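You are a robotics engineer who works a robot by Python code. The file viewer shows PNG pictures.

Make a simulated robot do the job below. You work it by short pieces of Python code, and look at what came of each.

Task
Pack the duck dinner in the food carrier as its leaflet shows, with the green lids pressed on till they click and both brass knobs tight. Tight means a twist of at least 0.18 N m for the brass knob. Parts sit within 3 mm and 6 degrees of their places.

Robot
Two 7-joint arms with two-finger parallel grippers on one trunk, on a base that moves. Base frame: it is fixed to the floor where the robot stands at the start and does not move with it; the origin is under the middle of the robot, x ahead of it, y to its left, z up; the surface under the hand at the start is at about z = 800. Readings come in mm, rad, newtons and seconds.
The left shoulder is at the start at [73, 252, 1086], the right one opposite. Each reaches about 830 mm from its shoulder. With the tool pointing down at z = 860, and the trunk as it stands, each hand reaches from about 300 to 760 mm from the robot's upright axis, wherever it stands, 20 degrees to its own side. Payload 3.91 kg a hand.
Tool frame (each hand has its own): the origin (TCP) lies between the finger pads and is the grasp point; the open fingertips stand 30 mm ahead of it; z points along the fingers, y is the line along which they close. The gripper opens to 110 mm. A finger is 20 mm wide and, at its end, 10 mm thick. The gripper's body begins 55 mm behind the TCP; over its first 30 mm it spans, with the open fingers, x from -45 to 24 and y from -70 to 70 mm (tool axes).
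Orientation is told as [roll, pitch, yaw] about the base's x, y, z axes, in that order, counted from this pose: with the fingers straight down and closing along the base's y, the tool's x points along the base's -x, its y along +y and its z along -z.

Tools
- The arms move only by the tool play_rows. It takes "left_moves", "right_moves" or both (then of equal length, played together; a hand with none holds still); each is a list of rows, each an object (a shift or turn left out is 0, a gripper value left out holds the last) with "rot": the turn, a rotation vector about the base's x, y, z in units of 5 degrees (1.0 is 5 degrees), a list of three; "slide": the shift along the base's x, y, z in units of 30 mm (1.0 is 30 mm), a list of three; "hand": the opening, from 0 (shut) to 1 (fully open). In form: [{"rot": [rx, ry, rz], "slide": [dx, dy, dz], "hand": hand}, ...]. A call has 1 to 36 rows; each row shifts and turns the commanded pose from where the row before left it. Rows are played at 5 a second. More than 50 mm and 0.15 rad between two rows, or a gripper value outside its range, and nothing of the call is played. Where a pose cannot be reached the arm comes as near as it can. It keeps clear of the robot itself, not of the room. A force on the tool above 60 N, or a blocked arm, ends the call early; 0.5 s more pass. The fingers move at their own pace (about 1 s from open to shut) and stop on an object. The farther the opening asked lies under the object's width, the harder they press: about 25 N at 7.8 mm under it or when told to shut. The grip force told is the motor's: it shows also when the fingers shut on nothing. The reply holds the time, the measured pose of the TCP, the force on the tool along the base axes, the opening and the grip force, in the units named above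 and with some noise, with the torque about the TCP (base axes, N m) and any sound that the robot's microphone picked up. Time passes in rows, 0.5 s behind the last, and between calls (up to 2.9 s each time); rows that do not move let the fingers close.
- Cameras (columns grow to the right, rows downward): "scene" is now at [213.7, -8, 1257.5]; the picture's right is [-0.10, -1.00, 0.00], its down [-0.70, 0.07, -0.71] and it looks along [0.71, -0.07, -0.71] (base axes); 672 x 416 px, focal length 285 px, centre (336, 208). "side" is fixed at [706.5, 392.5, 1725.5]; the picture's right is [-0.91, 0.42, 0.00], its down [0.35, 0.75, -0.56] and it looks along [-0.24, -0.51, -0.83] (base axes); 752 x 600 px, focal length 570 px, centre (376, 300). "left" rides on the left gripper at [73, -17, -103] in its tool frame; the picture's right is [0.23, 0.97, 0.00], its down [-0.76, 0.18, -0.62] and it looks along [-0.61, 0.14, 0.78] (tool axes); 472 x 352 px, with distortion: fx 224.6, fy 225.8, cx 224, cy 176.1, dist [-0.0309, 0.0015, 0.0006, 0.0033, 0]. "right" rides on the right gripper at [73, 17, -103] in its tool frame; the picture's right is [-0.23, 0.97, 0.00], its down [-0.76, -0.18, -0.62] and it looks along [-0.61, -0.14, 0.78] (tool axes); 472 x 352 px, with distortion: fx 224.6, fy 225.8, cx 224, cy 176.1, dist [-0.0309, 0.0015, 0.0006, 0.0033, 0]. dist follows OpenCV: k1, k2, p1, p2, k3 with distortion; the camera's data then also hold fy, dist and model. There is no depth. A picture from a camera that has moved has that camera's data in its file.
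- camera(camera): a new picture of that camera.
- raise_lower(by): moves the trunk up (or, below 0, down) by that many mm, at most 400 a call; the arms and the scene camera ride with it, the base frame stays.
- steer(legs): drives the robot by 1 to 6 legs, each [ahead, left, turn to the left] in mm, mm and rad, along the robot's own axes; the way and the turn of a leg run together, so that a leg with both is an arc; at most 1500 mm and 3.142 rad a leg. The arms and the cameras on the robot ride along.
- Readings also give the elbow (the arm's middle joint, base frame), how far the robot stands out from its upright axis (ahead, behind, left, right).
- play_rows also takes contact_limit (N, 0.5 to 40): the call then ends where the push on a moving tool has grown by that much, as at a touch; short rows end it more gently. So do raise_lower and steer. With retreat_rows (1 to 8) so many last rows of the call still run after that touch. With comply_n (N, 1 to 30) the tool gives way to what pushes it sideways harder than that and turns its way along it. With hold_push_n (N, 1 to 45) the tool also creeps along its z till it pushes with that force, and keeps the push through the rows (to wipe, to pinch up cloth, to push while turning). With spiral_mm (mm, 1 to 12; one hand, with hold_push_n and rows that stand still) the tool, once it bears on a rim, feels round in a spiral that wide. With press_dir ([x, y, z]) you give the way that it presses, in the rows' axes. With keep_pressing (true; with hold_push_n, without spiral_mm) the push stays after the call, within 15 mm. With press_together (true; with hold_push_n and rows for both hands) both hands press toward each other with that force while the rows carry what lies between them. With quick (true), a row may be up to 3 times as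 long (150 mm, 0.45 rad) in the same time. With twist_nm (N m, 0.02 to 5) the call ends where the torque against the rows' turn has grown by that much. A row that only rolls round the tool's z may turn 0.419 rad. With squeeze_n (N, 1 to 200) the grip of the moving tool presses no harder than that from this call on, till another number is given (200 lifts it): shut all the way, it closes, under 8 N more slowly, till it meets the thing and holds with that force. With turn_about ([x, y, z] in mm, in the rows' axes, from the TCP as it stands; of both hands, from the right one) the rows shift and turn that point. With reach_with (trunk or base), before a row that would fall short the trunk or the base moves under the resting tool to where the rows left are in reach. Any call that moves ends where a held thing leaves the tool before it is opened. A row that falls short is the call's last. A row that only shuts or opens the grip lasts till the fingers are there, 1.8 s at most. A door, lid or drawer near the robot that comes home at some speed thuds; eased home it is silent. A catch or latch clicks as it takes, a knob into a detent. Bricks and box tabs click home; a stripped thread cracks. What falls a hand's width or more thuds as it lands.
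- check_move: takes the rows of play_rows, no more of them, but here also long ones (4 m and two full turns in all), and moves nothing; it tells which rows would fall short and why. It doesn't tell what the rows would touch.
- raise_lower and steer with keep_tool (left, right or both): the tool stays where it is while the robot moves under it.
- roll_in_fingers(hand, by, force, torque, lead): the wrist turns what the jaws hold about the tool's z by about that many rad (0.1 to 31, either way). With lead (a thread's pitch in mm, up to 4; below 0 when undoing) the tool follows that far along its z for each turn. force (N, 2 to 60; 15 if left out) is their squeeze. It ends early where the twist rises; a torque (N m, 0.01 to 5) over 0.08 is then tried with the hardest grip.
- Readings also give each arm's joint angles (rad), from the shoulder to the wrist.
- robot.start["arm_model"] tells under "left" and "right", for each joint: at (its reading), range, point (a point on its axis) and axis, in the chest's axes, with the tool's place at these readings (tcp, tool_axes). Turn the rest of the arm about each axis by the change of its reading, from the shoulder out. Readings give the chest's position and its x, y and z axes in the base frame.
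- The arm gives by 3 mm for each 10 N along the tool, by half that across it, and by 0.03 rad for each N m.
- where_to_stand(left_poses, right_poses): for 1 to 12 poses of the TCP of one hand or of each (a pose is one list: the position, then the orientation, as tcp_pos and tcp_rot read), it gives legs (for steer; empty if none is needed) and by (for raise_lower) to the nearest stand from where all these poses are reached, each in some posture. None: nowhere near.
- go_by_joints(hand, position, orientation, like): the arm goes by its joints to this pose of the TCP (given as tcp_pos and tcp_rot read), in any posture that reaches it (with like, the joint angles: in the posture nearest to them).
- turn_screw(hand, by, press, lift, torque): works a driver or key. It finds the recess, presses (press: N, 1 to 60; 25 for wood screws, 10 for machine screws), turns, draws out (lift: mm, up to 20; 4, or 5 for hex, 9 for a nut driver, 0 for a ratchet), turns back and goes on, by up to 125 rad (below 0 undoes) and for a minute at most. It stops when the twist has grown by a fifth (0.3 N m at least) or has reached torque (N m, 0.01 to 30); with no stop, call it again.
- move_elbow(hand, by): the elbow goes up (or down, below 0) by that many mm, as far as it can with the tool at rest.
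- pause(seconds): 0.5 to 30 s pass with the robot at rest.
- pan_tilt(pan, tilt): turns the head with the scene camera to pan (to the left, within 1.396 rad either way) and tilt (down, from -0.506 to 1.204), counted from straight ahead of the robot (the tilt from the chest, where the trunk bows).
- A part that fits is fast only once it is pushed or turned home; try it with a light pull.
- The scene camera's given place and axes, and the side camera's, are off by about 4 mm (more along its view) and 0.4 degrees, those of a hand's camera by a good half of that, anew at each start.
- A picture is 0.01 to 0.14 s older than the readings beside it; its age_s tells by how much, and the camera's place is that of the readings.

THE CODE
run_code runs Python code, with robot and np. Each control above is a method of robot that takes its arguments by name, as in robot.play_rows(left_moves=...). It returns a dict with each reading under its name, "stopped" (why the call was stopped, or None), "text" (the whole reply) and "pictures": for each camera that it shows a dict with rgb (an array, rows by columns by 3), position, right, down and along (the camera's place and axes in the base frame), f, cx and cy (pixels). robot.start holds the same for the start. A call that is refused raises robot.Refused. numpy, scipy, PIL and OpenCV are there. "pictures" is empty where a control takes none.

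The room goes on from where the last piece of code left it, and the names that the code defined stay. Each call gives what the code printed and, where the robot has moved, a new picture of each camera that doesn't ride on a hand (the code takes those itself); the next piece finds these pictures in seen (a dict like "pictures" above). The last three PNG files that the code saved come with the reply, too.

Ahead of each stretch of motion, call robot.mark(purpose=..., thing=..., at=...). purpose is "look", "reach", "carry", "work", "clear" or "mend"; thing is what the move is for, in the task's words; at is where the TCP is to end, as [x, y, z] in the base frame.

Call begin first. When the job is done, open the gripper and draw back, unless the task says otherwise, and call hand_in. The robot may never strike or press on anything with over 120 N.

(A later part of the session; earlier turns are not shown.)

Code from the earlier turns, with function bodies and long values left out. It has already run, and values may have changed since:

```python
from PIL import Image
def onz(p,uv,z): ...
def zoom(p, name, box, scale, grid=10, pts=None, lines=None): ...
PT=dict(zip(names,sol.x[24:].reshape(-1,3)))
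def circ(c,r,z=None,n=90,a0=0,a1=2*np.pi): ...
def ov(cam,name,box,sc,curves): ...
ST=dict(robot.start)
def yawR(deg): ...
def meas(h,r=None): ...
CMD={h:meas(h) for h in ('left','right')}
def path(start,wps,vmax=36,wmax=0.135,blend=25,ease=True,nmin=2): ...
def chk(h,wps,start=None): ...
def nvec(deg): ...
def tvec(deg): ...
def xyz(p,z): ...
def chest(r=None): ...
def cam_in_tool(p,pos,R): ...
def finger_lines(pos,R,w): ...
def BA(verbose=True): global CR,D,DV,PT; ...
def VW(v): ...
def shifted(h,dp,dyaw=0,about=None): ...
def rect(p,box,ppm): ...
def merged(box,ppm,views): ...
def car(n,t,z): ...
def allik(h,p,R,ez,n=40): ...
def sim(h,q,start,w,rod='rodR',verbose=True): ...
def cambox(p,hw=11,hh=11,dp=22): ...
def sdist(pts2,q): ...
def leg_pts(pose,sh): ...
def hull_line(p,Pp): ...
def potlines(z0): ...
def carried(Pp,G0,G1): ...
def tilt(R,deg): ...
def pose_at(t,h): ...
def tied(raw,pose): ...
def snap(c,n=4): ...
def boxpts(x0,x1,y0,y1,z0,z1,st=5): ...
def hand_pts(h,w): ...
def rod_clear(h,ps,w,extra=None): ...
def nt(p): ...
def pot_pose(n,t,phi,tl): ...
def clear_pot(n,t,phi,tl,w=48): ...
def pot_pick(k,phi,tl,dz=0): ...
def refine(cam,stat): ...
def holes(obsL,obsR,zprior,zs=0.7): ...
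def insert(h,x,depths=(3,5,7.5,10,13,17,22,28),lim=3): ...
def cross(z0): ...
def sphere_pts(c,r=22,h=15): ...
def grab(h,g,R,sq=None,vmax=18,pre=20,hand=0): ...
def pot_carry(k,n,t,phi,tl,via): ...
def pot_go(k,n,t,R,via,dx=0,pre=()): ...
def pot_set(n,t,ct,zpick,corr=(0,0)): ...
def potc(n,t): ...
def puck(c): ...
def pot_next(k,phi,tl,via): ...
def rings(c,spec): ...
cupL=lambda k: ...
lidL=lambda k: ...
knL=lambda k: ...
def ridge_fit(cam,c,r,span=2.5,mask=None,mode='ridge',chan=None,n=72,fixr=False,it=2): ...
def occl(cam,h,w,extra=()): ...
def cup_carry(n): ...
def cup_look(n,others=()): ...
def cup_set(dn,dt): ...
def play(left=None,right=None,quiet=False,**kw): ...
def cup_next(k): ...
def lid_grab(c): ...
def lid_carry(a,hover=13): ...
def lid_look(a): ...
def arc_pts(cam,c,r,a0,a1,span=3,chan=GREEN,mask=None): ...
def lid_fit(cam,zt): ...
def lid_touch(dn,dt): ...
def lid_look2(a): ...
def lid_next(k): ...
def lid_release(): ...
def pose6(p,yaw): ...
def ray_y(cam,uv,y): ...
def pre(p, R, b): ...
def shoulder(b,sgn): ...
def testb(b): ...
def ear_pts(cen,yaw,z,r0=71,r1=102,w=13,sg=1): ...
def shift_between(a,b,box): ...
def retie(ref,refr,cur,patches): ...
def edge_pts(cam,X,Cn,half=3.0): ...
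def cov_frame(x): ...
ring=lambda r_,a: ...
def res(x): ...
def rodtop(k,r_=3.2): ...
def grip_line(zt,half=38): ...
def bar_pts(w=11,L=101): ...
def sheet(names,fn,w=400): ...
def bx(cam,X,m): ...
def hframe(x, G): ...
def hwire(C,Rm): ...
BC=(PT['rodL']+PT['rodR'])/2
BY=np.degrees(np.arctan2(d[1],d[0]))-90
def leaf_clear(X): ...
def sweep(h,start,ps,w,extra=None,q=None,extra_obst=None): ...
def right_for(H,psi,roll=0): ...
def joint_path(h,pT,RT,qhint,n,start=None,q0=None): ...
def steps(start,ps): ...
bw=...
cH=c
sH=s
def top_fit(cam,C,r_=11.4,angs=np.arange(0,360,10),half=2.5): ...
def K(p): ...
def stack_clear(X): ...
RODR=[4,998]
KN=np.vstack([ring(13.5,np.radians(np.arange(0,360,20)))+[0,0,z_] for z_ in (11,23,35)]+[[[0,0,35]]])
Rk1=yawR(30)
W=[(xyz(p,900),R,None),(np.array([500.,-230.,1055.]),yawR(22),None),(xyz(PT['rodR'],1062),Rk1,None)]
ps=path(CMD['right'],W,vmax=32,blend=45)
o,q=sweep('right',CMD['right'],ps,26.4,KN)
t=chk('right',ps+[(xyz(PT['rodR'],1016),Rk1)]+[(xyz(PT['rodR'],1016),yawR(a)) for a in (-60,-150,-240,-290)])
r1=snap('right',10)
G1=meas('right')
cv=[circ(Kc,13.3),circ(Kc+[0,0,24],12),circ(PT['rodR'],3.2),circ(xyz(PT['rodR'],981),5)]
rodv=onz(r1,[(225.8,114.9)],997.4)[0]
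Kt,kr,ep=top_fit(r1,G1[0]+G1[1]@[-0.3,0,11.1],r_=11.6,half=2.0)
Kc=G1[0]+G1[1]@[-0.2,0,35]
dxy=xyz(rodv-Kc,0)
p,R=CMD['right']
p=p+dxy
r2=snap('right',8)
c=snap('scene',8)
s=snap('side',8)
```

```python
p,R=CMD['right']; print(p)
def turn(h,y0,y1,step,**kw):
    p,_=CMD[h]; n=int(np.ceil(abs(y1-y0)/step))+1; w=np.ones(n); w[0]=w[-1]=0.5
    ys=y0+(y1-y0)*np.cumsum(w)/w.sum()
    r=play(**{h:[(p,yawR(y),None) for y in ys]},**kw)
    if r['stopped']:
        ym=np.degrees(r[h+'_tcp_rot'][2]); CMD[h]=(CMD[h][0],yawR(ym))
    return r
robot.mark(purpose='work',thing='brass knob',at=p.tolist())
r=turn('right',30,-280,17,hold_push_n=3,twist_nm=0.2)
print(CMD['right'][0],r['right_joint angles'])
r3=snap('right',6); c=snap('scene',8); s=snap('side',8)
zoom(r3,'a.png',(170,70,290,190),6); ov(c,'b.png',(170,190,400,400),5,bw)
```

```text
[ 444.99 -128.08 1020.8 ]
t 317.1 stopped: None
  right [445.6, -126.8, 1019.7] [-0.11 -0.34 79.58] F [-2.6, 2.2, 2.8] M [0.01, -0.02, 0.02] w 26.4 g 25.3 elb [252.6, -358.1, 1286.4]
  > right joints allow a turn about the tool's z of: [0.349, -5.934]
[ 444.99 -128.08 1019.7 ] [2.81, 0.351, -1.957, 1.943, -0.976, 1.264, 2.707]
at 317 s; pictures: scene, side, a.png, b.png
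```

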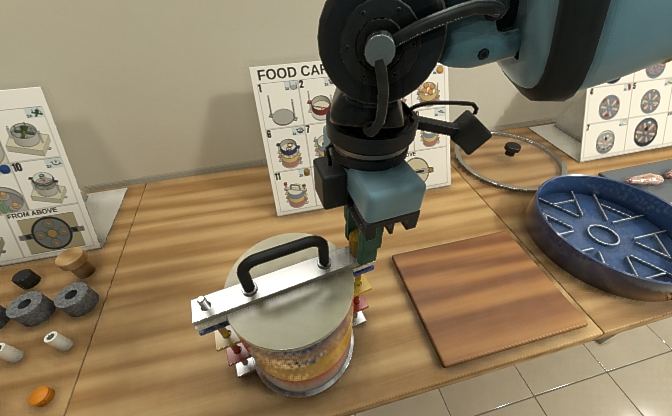

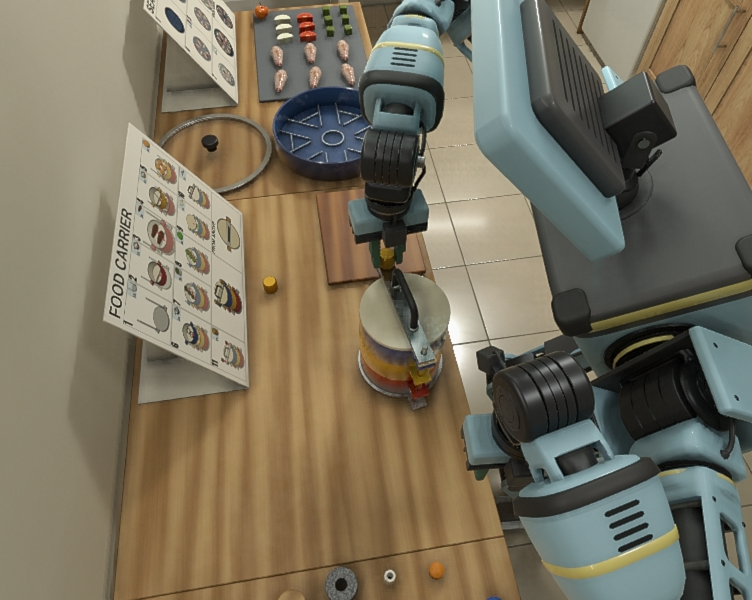

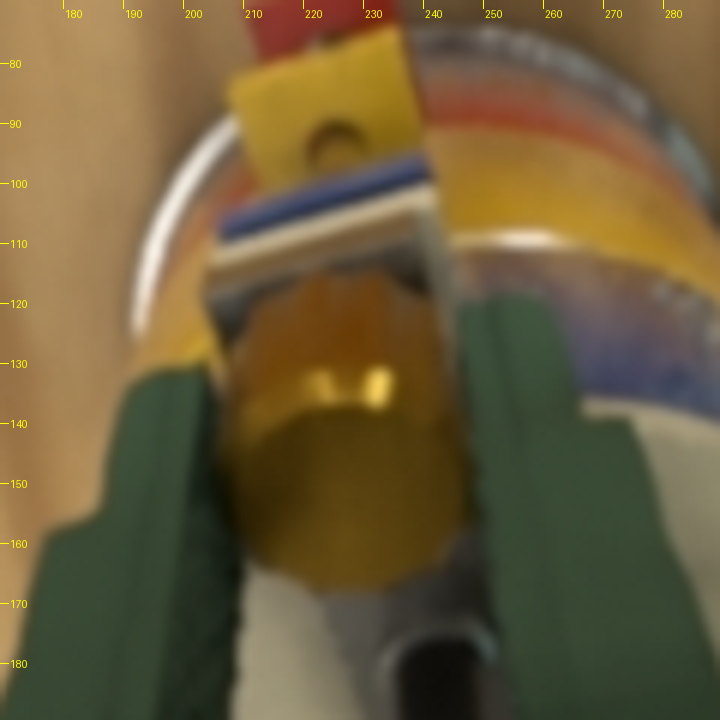

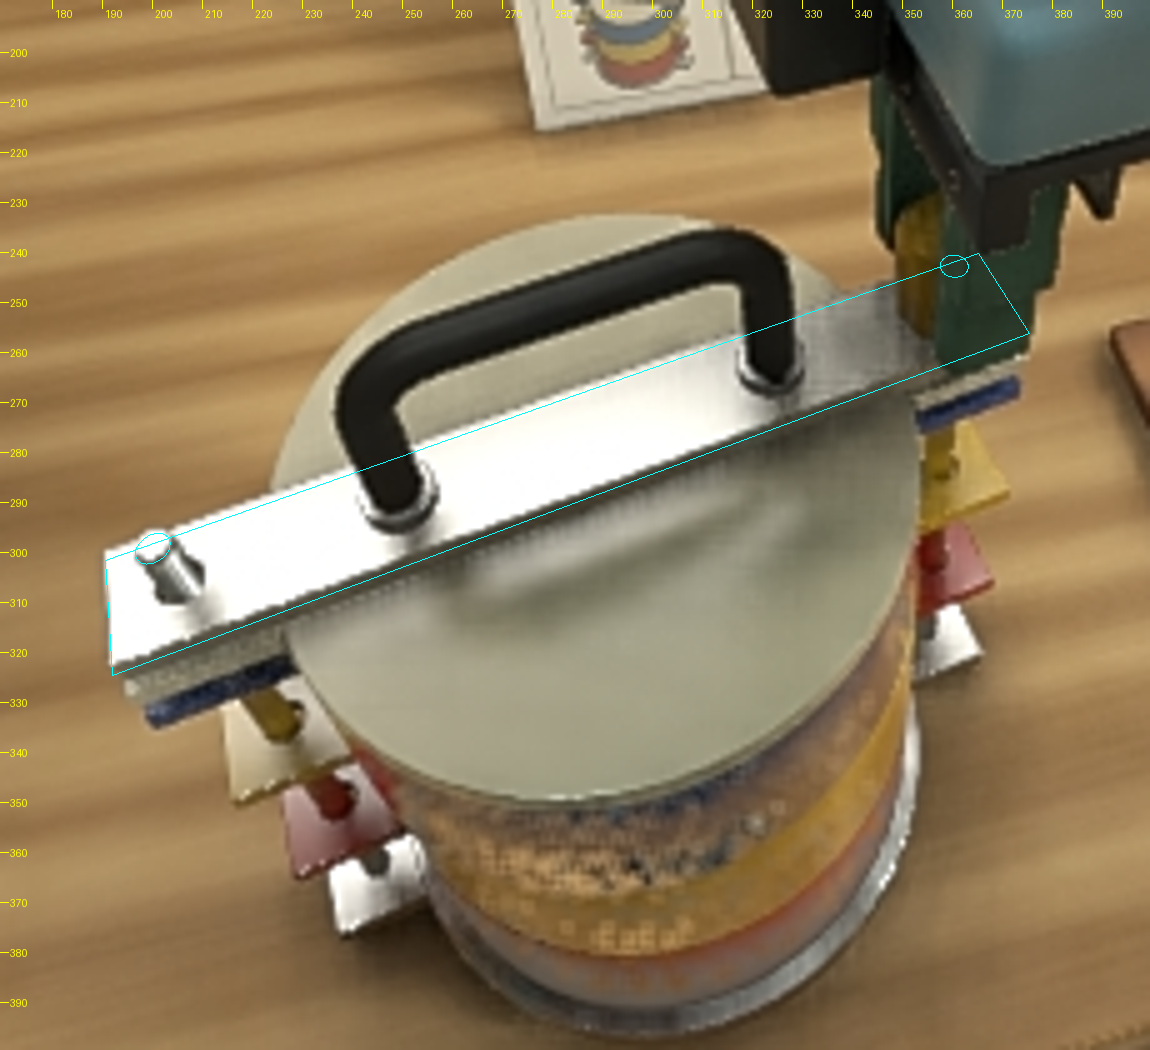

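```python
def back(h,y0,y1,dz=0,wopen=33.5,sq=12):
    p,_=CMD[h]; p=p+[0,0,dz]; n=int(np.ceil(abs(y1-y0)/23.5))+1; w=np.ones(n); w[0]=w[-1]=0.5
    ys=y0+(y1-y0)*np.cumsum(w)/w.sum()
    ps=[(CMD[h][0],yawR(y0),wopen),(p,yawR(y0),wopen)]+[(p,yawR(y),None) for y in ys]+[(p,yawR(y1),None),(p,yawR(y1),0),(p,yawR(y1),0)]
    return play(**{h:ps},squeeze_n=sq)
CMD['right']=(CMD['right'][0]+[0,0,0],CMD['right'][1])
robot.mark(purpose='work',thing='brass knob',at=CMD['right'][0].tolist())
r=back('right',-280,40)
r4=snap('right',6); G4=meas('right'); Kt,kr,ep=top_fit(r4,G4[0]+G4[1]@[-0.3,0,11.1],r_=11.8,half=2.0); print('knob in tool',(Kt-G4[0])@G4[1],kr)
if not r['stopped'] and r['right_width']>24:
    r=turn('right',40,-280,17,hold_push_n=2,twist_nm=0.1)
    print(CMD['right'][0])
r3=snap('right',6); c=snap('scene',8); s=snap('side',8)
zoom(r4,'a.png',(170,70,290,190),6,pts=ep); ov(c,'b.png',(170,190,400,400),5,bw); zoom(s,'c.png',(360,215,420,285),12)
```

```text
t 322.3 stopped: None
  right [445.9, -127.2, 1018.3] [ 0.17 -0.34 40.16] F [-0.6, 0.2, 0.4] M [0.02, 0.04, -0.01] w 26.3 g 12.4 elb [303.0, -393.8, 1136.7]
  > left_mean force: [0.06, -0.06, -0.21]
  > right_mean force: [-0.06, 0.15, 0.05]
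  > right joints allow a turn about the tool's z of: [5.934, -0.349]
knob in tool [-1.3  -0.39 11.1 ] 12.084956190335912
t 326.7 stopped: None
  right [445.9, -127.8, 1018.0] [-0.06 -0.4  79.98] F [-2.8, 1.7, 2.6] M [-0.01, 0.01, 0.01] w 25.7 g 12.2 elb [269.1, -378.9, 1244.2]
  > right joints allow a turn about the tool's z of: [0.349, -5.934]
[ 444.99 -128.08 1018.  ]
at 327 s; pictures: scene, side, a.png, b.png, c.png
```

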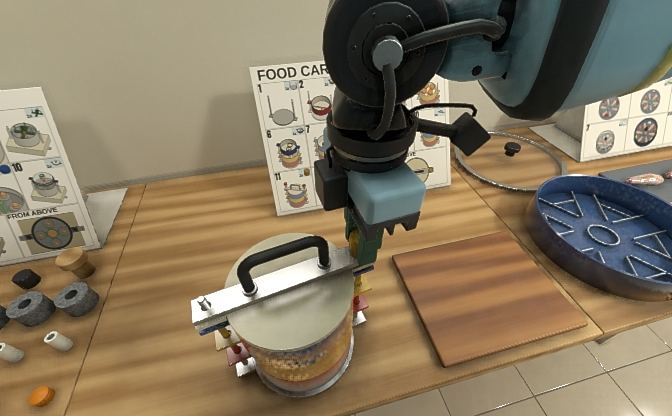

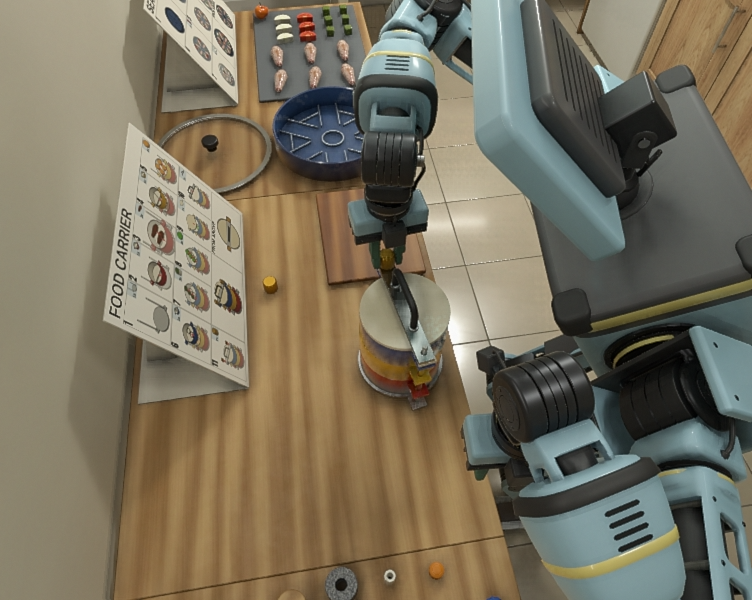

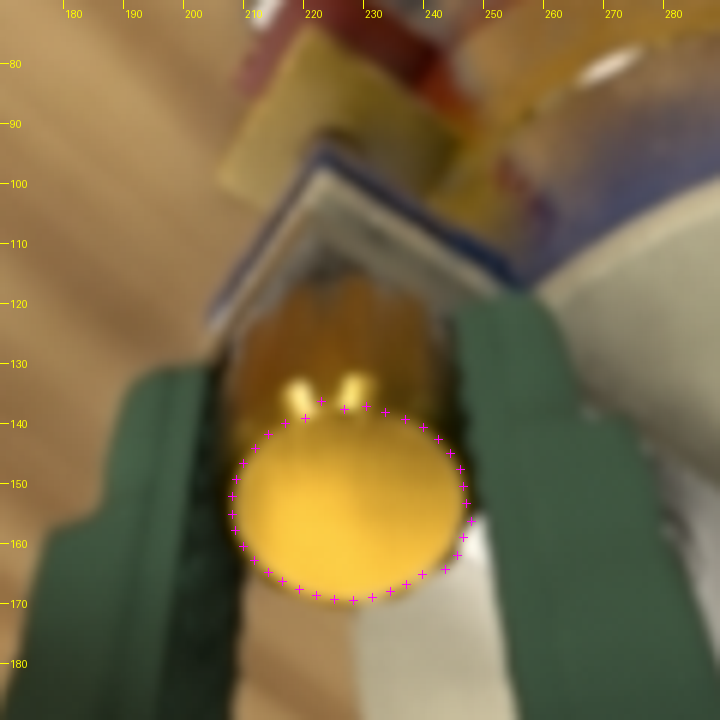

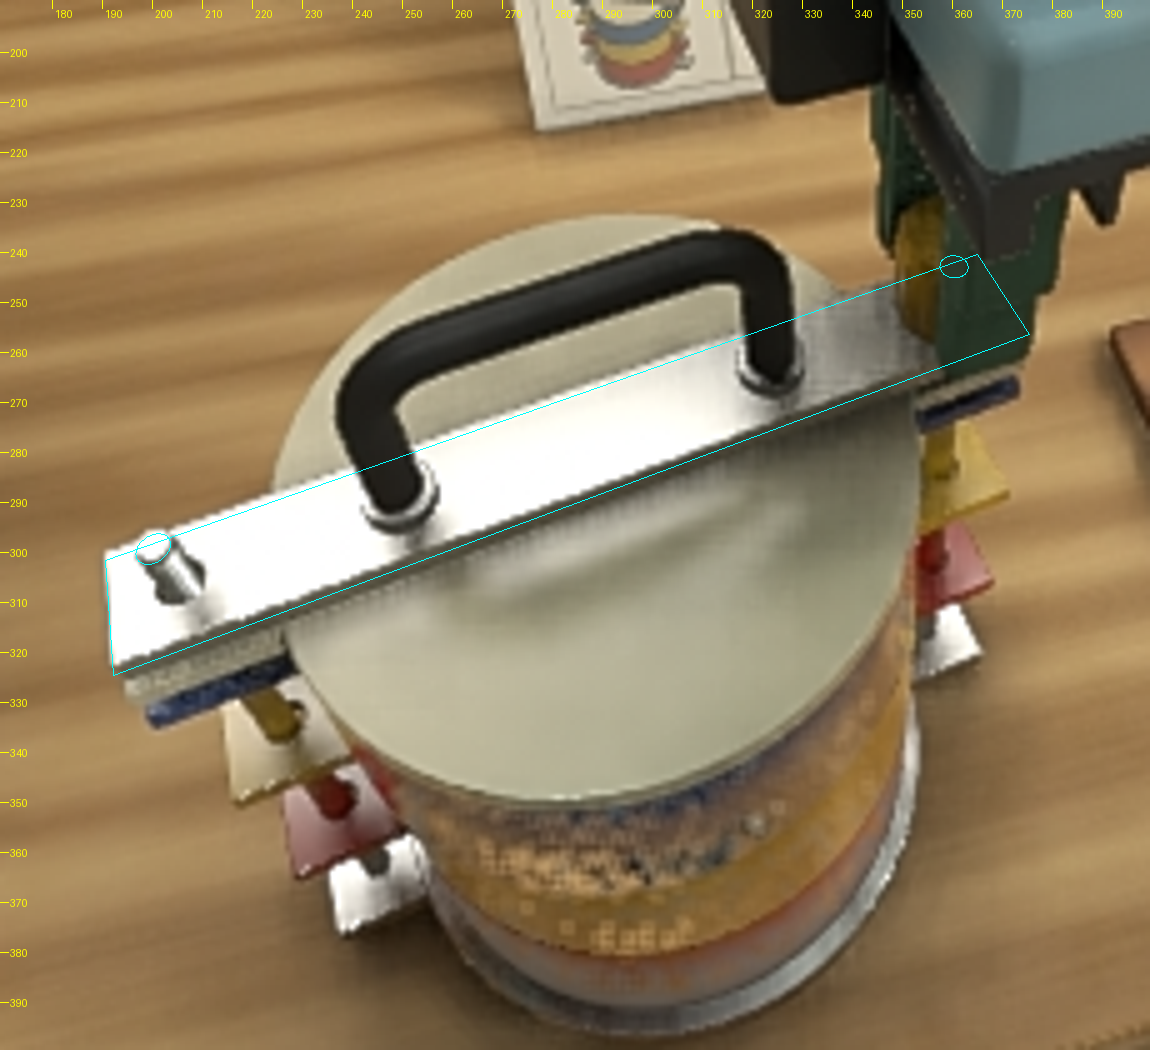

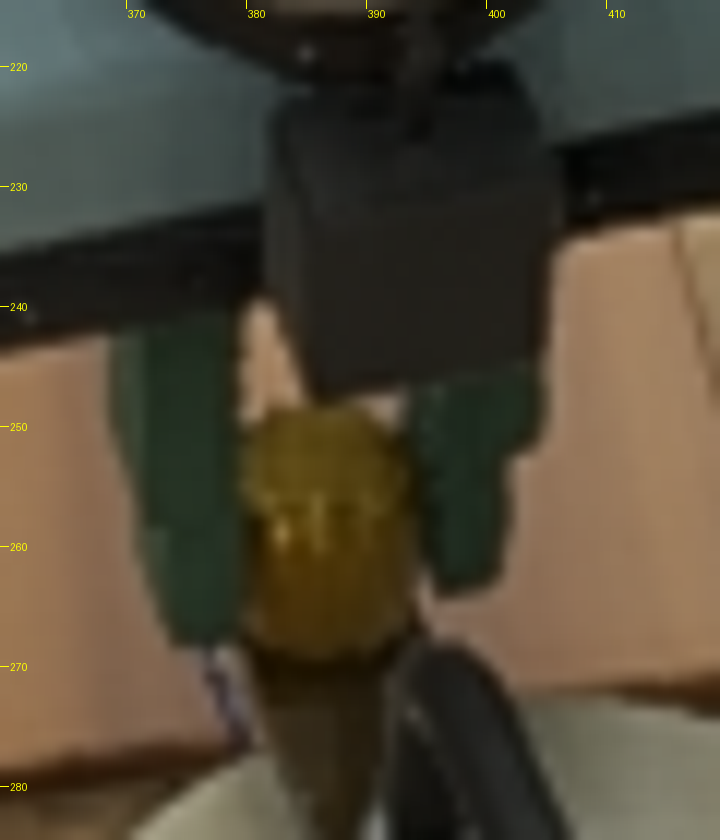

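```python
robot.mark(purpose='work',thing='brass knob',at=CMD['right'][0].tolist())
r=back('right',-280,40,dz=0.8)
r4=snap('right',6); G4=meas('right'); Kt,kr,ep=top_fit(r4,G4[0]+G4[1]@[-0.3,0,11.1],r_=11.8,half=2.0); print('knob in tool',(Kt-G4[0])@G4[1],kr)
if not r['stopped'] and r['right_width']>24:
    r=turn('right',40,-280,15,hold_push_n=2,twist_nm=0.1)
    print(CMD['right'][0])
r3=snap('right',6); c=snap('scene',8); s=snap('side',8)
ov(c,'b.png',(170,190,400,400),5,bw); zoom(s,'c.png',(360,215,420,285),12)
```

```text
t 331.9 stopped: None
  right [446.0, -127.9, 1018.0] [-0.06  0.   39.94] F [0.2, -0.6, 0.8] M [0.01, 0.0, -0.06] w 26.4 g 13.2 elb [306.3, -392.8, 1140.4]
  > left_mean force: [0.04, -0.01, 0.07]
  > right_mean force: [0.1, -0.3, -0.11]
  > right joints allow a turn about the tool's z of: [5.934, -0.349]
knob in tool [-1.79 -0.44 11.1 ] 12.088670610760785
t 336.9 stopped: None
  right [444.1, -125.9, 1016.4] [ 0.   -0.34 79.7 ] F [-2.8, 1.3, 3.1] M [-0.02, 0.02, 0.05] w 26.4 g 12.5 elb [267.2, -380.3, 1242.6]
  > right joints allow a turn about the tool's z of: [0.349, -5.934]
[ 444.99 -128.08 1016.4 ]
at 337 s; pictures: scene, side, b.png, c.png
```

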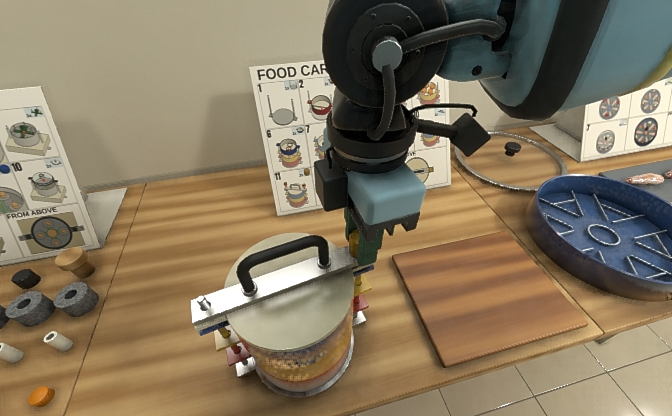

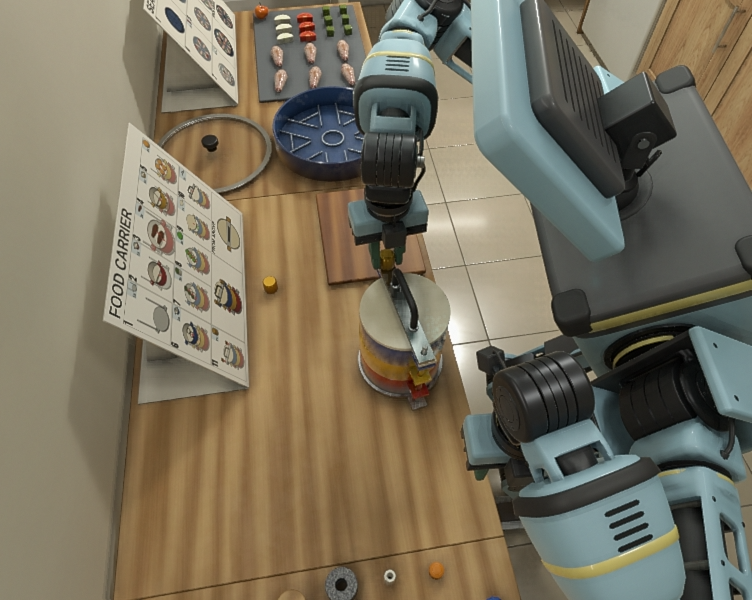

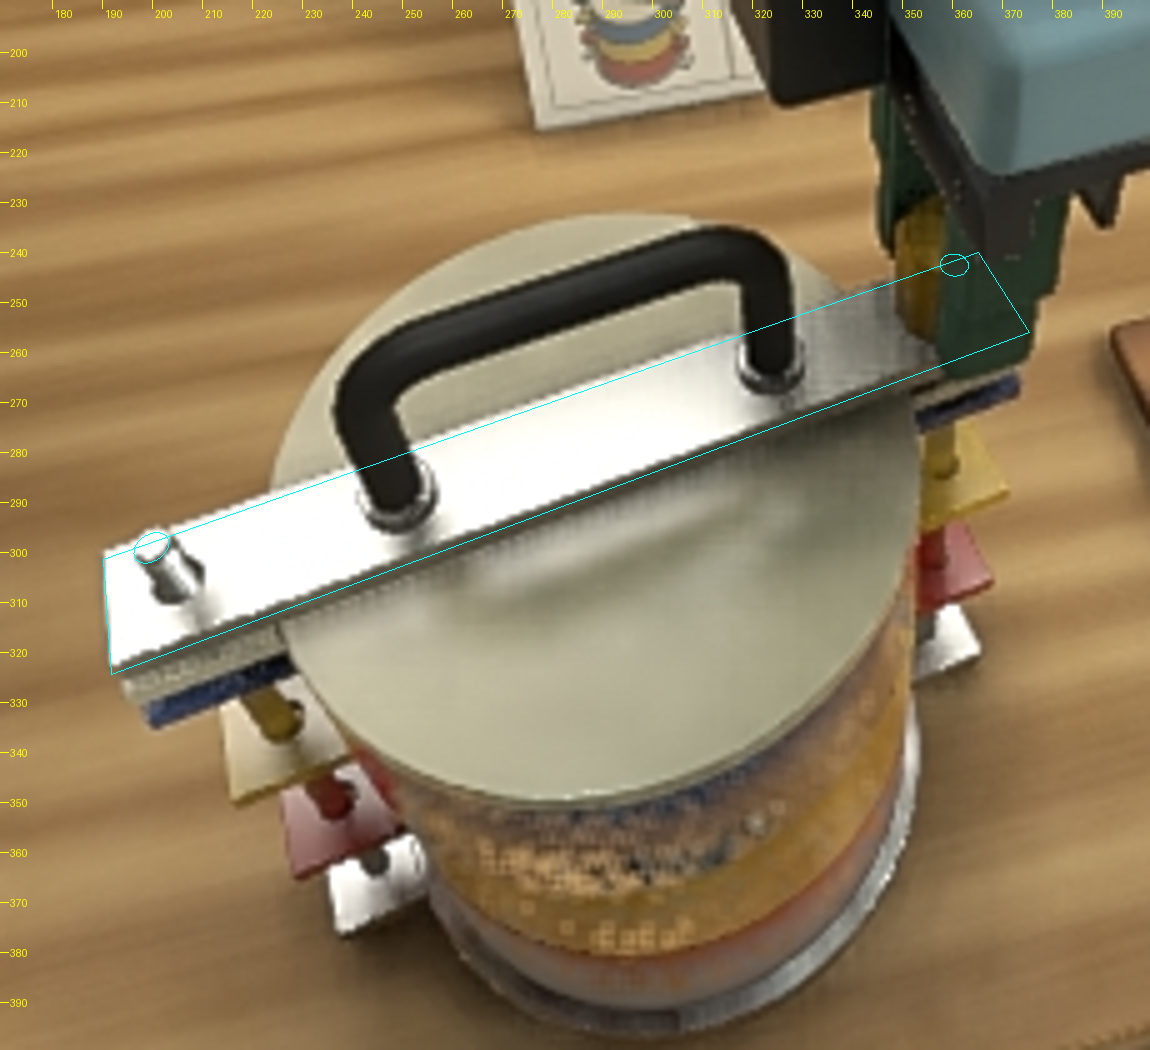

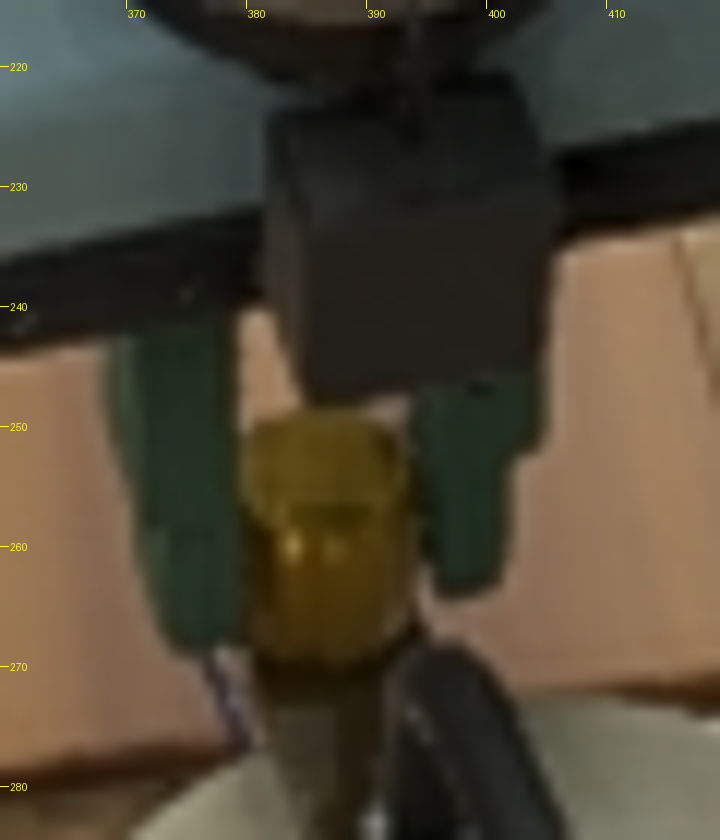

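```python
robot.mark(purpose='work',thing='brass knob',at=CMD['right'][0].tolist())
r=back('right',-280,40,dz=2.0)
r4=snap('right',6); G4=meas('right'); Kt,kr,ep=top_fit(r4,G4[0]+G4[1]@[-0.3,0,11.1],r_=11.8,half=2.0); print('knob in tool',(Kt-G4[0])@G4[1],kr)
if not r['stopped'] and r['right_width']>24:
    r=turn('right',40,-280,13,hold_push_n=2,twist_nm=0.1)
    print(CMD['right'][0])
r3=snap('right',6); c=snap('scene',8); s=snap('side',8)
ov(c,'b.png',(170,190,400,400),5,bw); zoom(s,'c.png',(360,215,420,285),12)
```

```text
t 342.3 stopped: None
  right [446.6, -127.5, 1017.9] [-0.11 -0.17 39.94] F [0.0, 0.0, 0.2] M [0.01, -0.05, 0.0] w 26.6 g 11.7 elb [302.6, -391.5, 1139.9]
  > left_mean force: [-0.15, -0.09, 0.05]
  > right_mean force: [-0.14, -0.01, -0.05]
  > right joints allow a turn about the tool's z of: [5.934, -0.349]
knob in tool [-1.06 -0.24 11.1 ] 11.919540047306498
t 346.2 stopped: stopped in row 15 (right hand): the torque grew by the amount asked; the commanded pose is now the measured one
  right [445.4, -128.5, 1016.7] [  -0.06   -0.17 -124.1 ] F [-0.2, 0.8, 1.0] M [0.05, -0.04, -0.06] w 26.7 g 12.2 elb [289.4, -393.1, 1184.4]
  > right joints allow a turn about the tool's z of: [3.142, -3.142]
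  > stopped in row 15 (right hand): the torque grew by the amount asked; the commanded pose is now the measured one
[ 445.4 -128.5 1016.7]
at 346 s; pictures: scene, side, b.png, c.png
```

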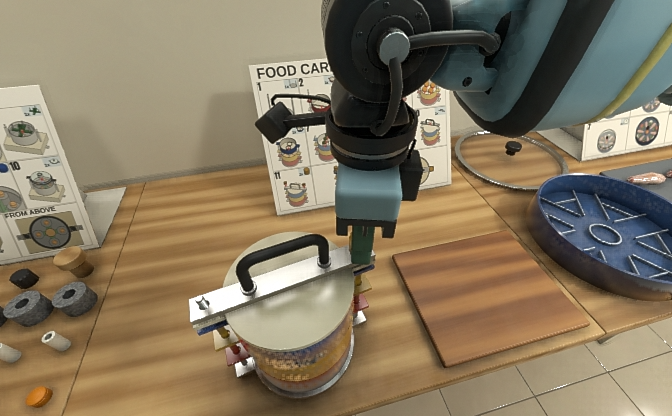

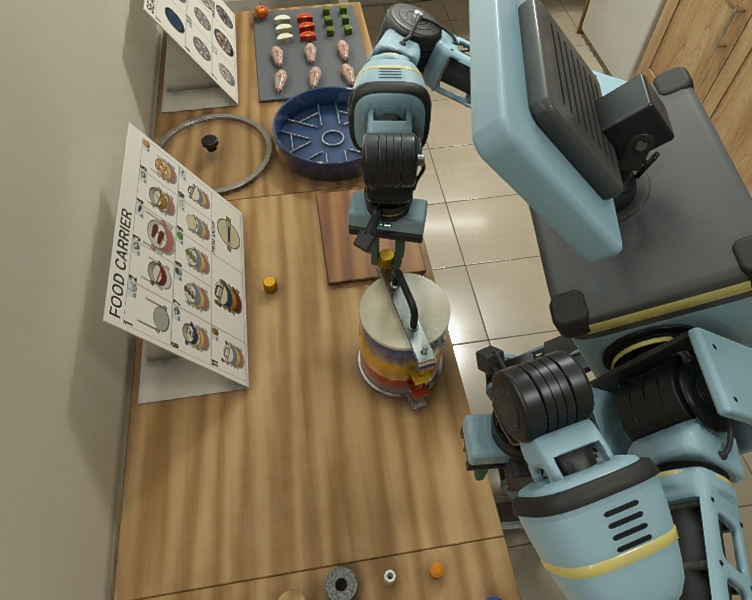

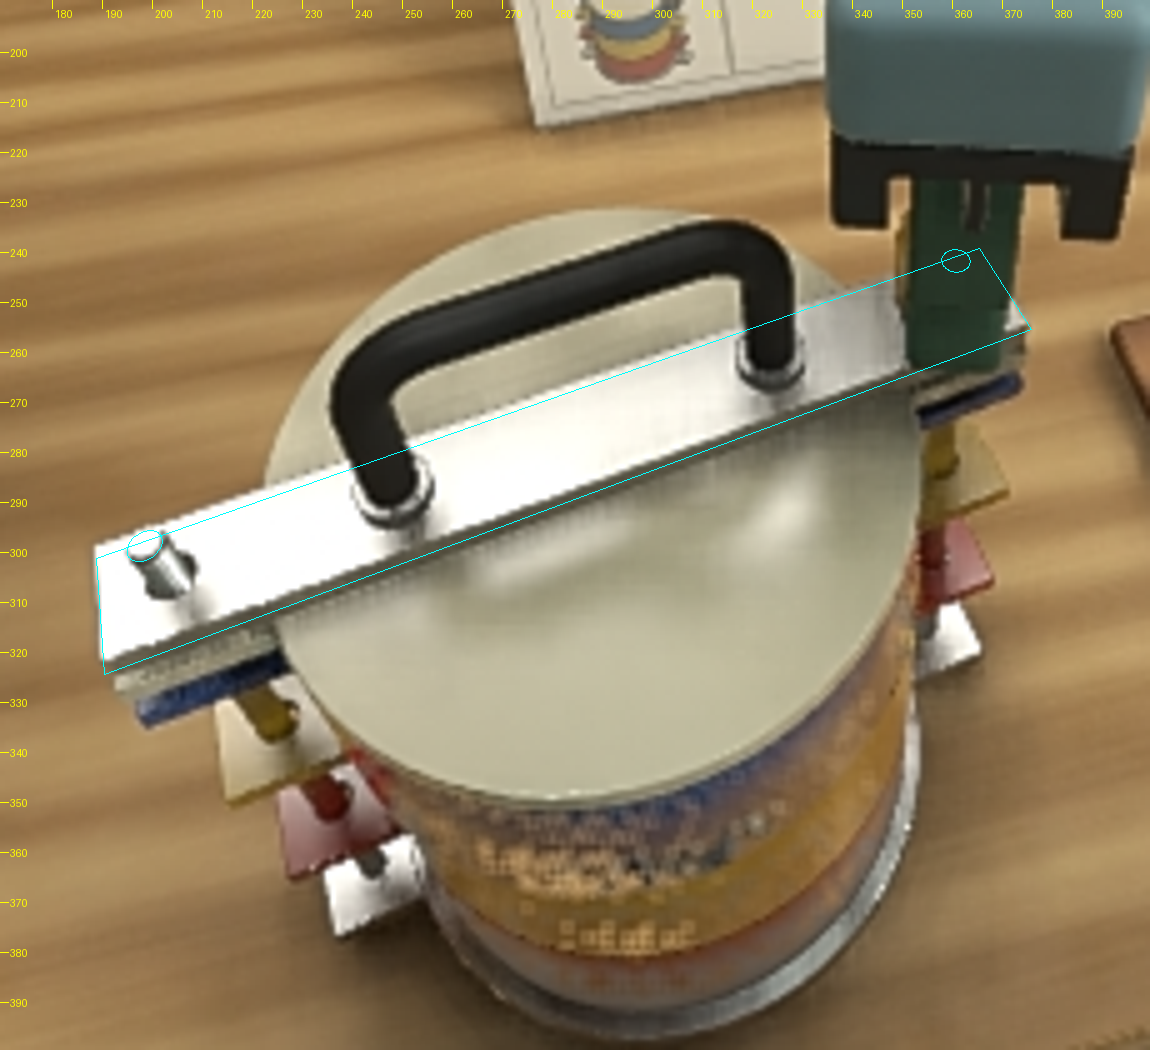

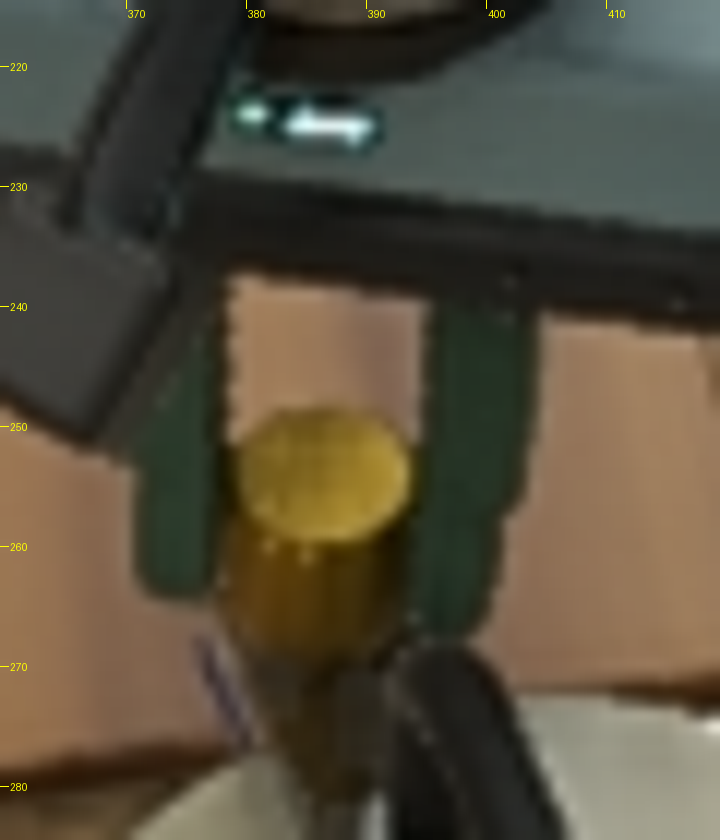

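```python
p,R=CMD['right']; y0=np.degrees(ST['right_tcp_rot'][2]); s_b=s
robot.mark(purpose='work',thing='brass knob',at=p.tolist())
ps=[(p,R,0),(p,R,0)]+[(p,yawR(y0-2.0*k),None) for k in range(1,33)]
r=play(right=ps,squeeze_n=200,twist_nm=0.29)
print(np.degrees(r['right_tcp_rot'][2])-y0)
s=snap('side',8); c=snap('scene',8)
print('stack shift px',shift_between(s_b,s,(405,335,445,412)))
zoom(s,'c.png',(360,215,420,285),12)
```

```text
t 354.9 stopped: stopped in row 26 (right hand): the torque grew by the amount asked; the commanded pose is now the measured one
  right [445.5, -128.5, 1016.4] [  -0.23   -0.06 -169.88] F [0.1, 0.2, 0.5] M [0.08, -0.01, -0.02] w 25.8 g 22.8 elb [282.1, -386.0, 1202.1]
  > right joints allow a turn about the tool's z of: [2.269, -4.014]
  > stopped in row 26 (right hand): the torque grew by the amount asked; the commanded pose is now the measured one
-45.77932783095278
stack shift px [ 0.04 -0.92]
at 364 s; pictures: scene, side, c.png
```

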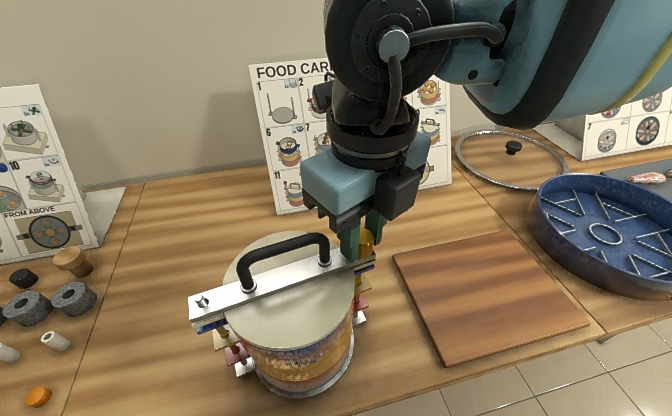

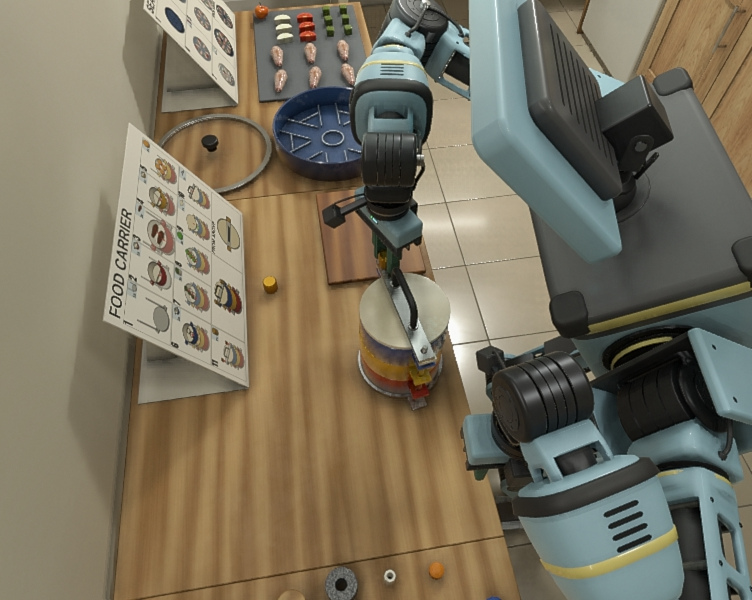

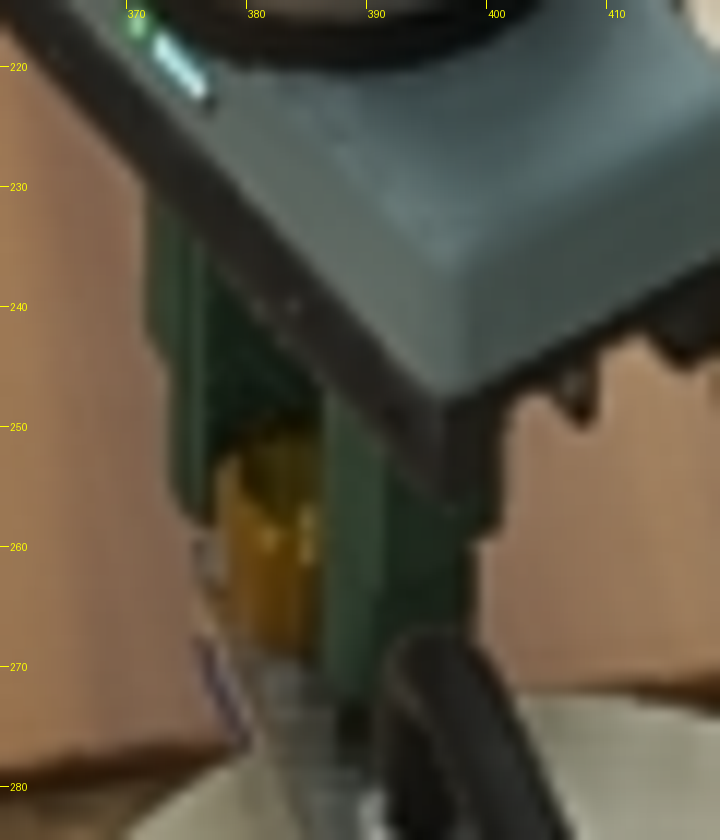

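```python
for nm,b_ in (('stand ear',(408,397,430,413)),('yellow',(408,372,432,386)),('bar end',(412,340,438,366)),('stand rim',(355,365,400,398)),('table',(255,272,285,298))):
    print(nm,shift_between(s_b,s,b_))
p,R=CMD['right']; y0=np.degrees(ST['right_tcp_rot'][2]); s_b=s
r=play(right=[(p,yawR(y0-d_),None) for d_ in (1,2,3,3)])
s=snap('side',8)
for nm,b_ in (('stand ear',(408,397,430,413)),('bar end',(412,340,438,366))): print(nm,shift_between(s_b,s,b_))
print(robot.camera(camera='side').keys())
```

```text
stand ear [0.05 0.06]
yellow [ 0.02 -0.  ]
bar end [ 0.   -1.23]
stand rim [0.02 0.02]
table [-0.01  0.02]
t 367.9 stopped: None
  right [445.5, -128.5, 1016.4] [  -0.23    0.06 -172.06] F [0.5, -0.2, 0.2] M [0.12, -0.02, 0.2] w 25.8 g 23.3 elb [282.1, -390.4, 1203.1]
  > right joints allow a turn about the tool's z of: [2.269, -4.014]
stand ear [-0.05  0.  ]
bar end [ 0.04 -0.31]
dict_keys(['stopped', 'text', 'taken', 'pictures'])
at 373 s; pictures: scene, side
```

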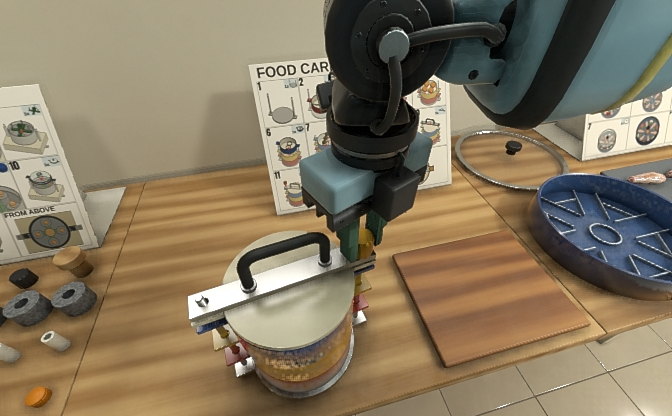

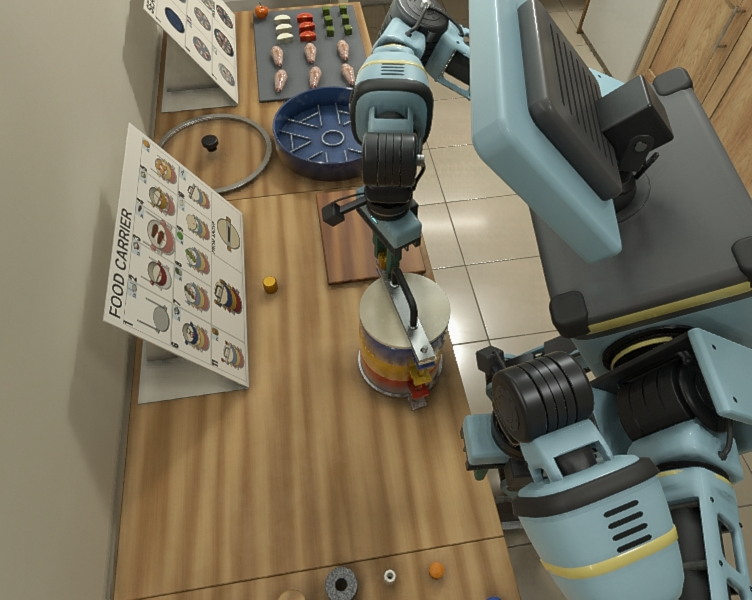

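```python
c=snap('scene',10); l=snap('left',4); rr=snap('right',8)
im=np.hstack([np.array(zoom(x,None,(180,270,270,385),7)) for x in (cH,c)]); Image.fromarray(im).save('a.png')
im=np.hstack([np.array(zoom(x,None,(385,315,455,415),9)) for x in (sH,s)]); Image.fromarray(im).save('b.png')
zoom(c,'c.png',(250,200,400,370),6)
print(cH['position'],c['position'])
```

```text
[ 282.55   -5.   1252.69] [ 283.35   -5.4  1249.39]
at 374 s; pictures: a.png, b.png, c.png
```

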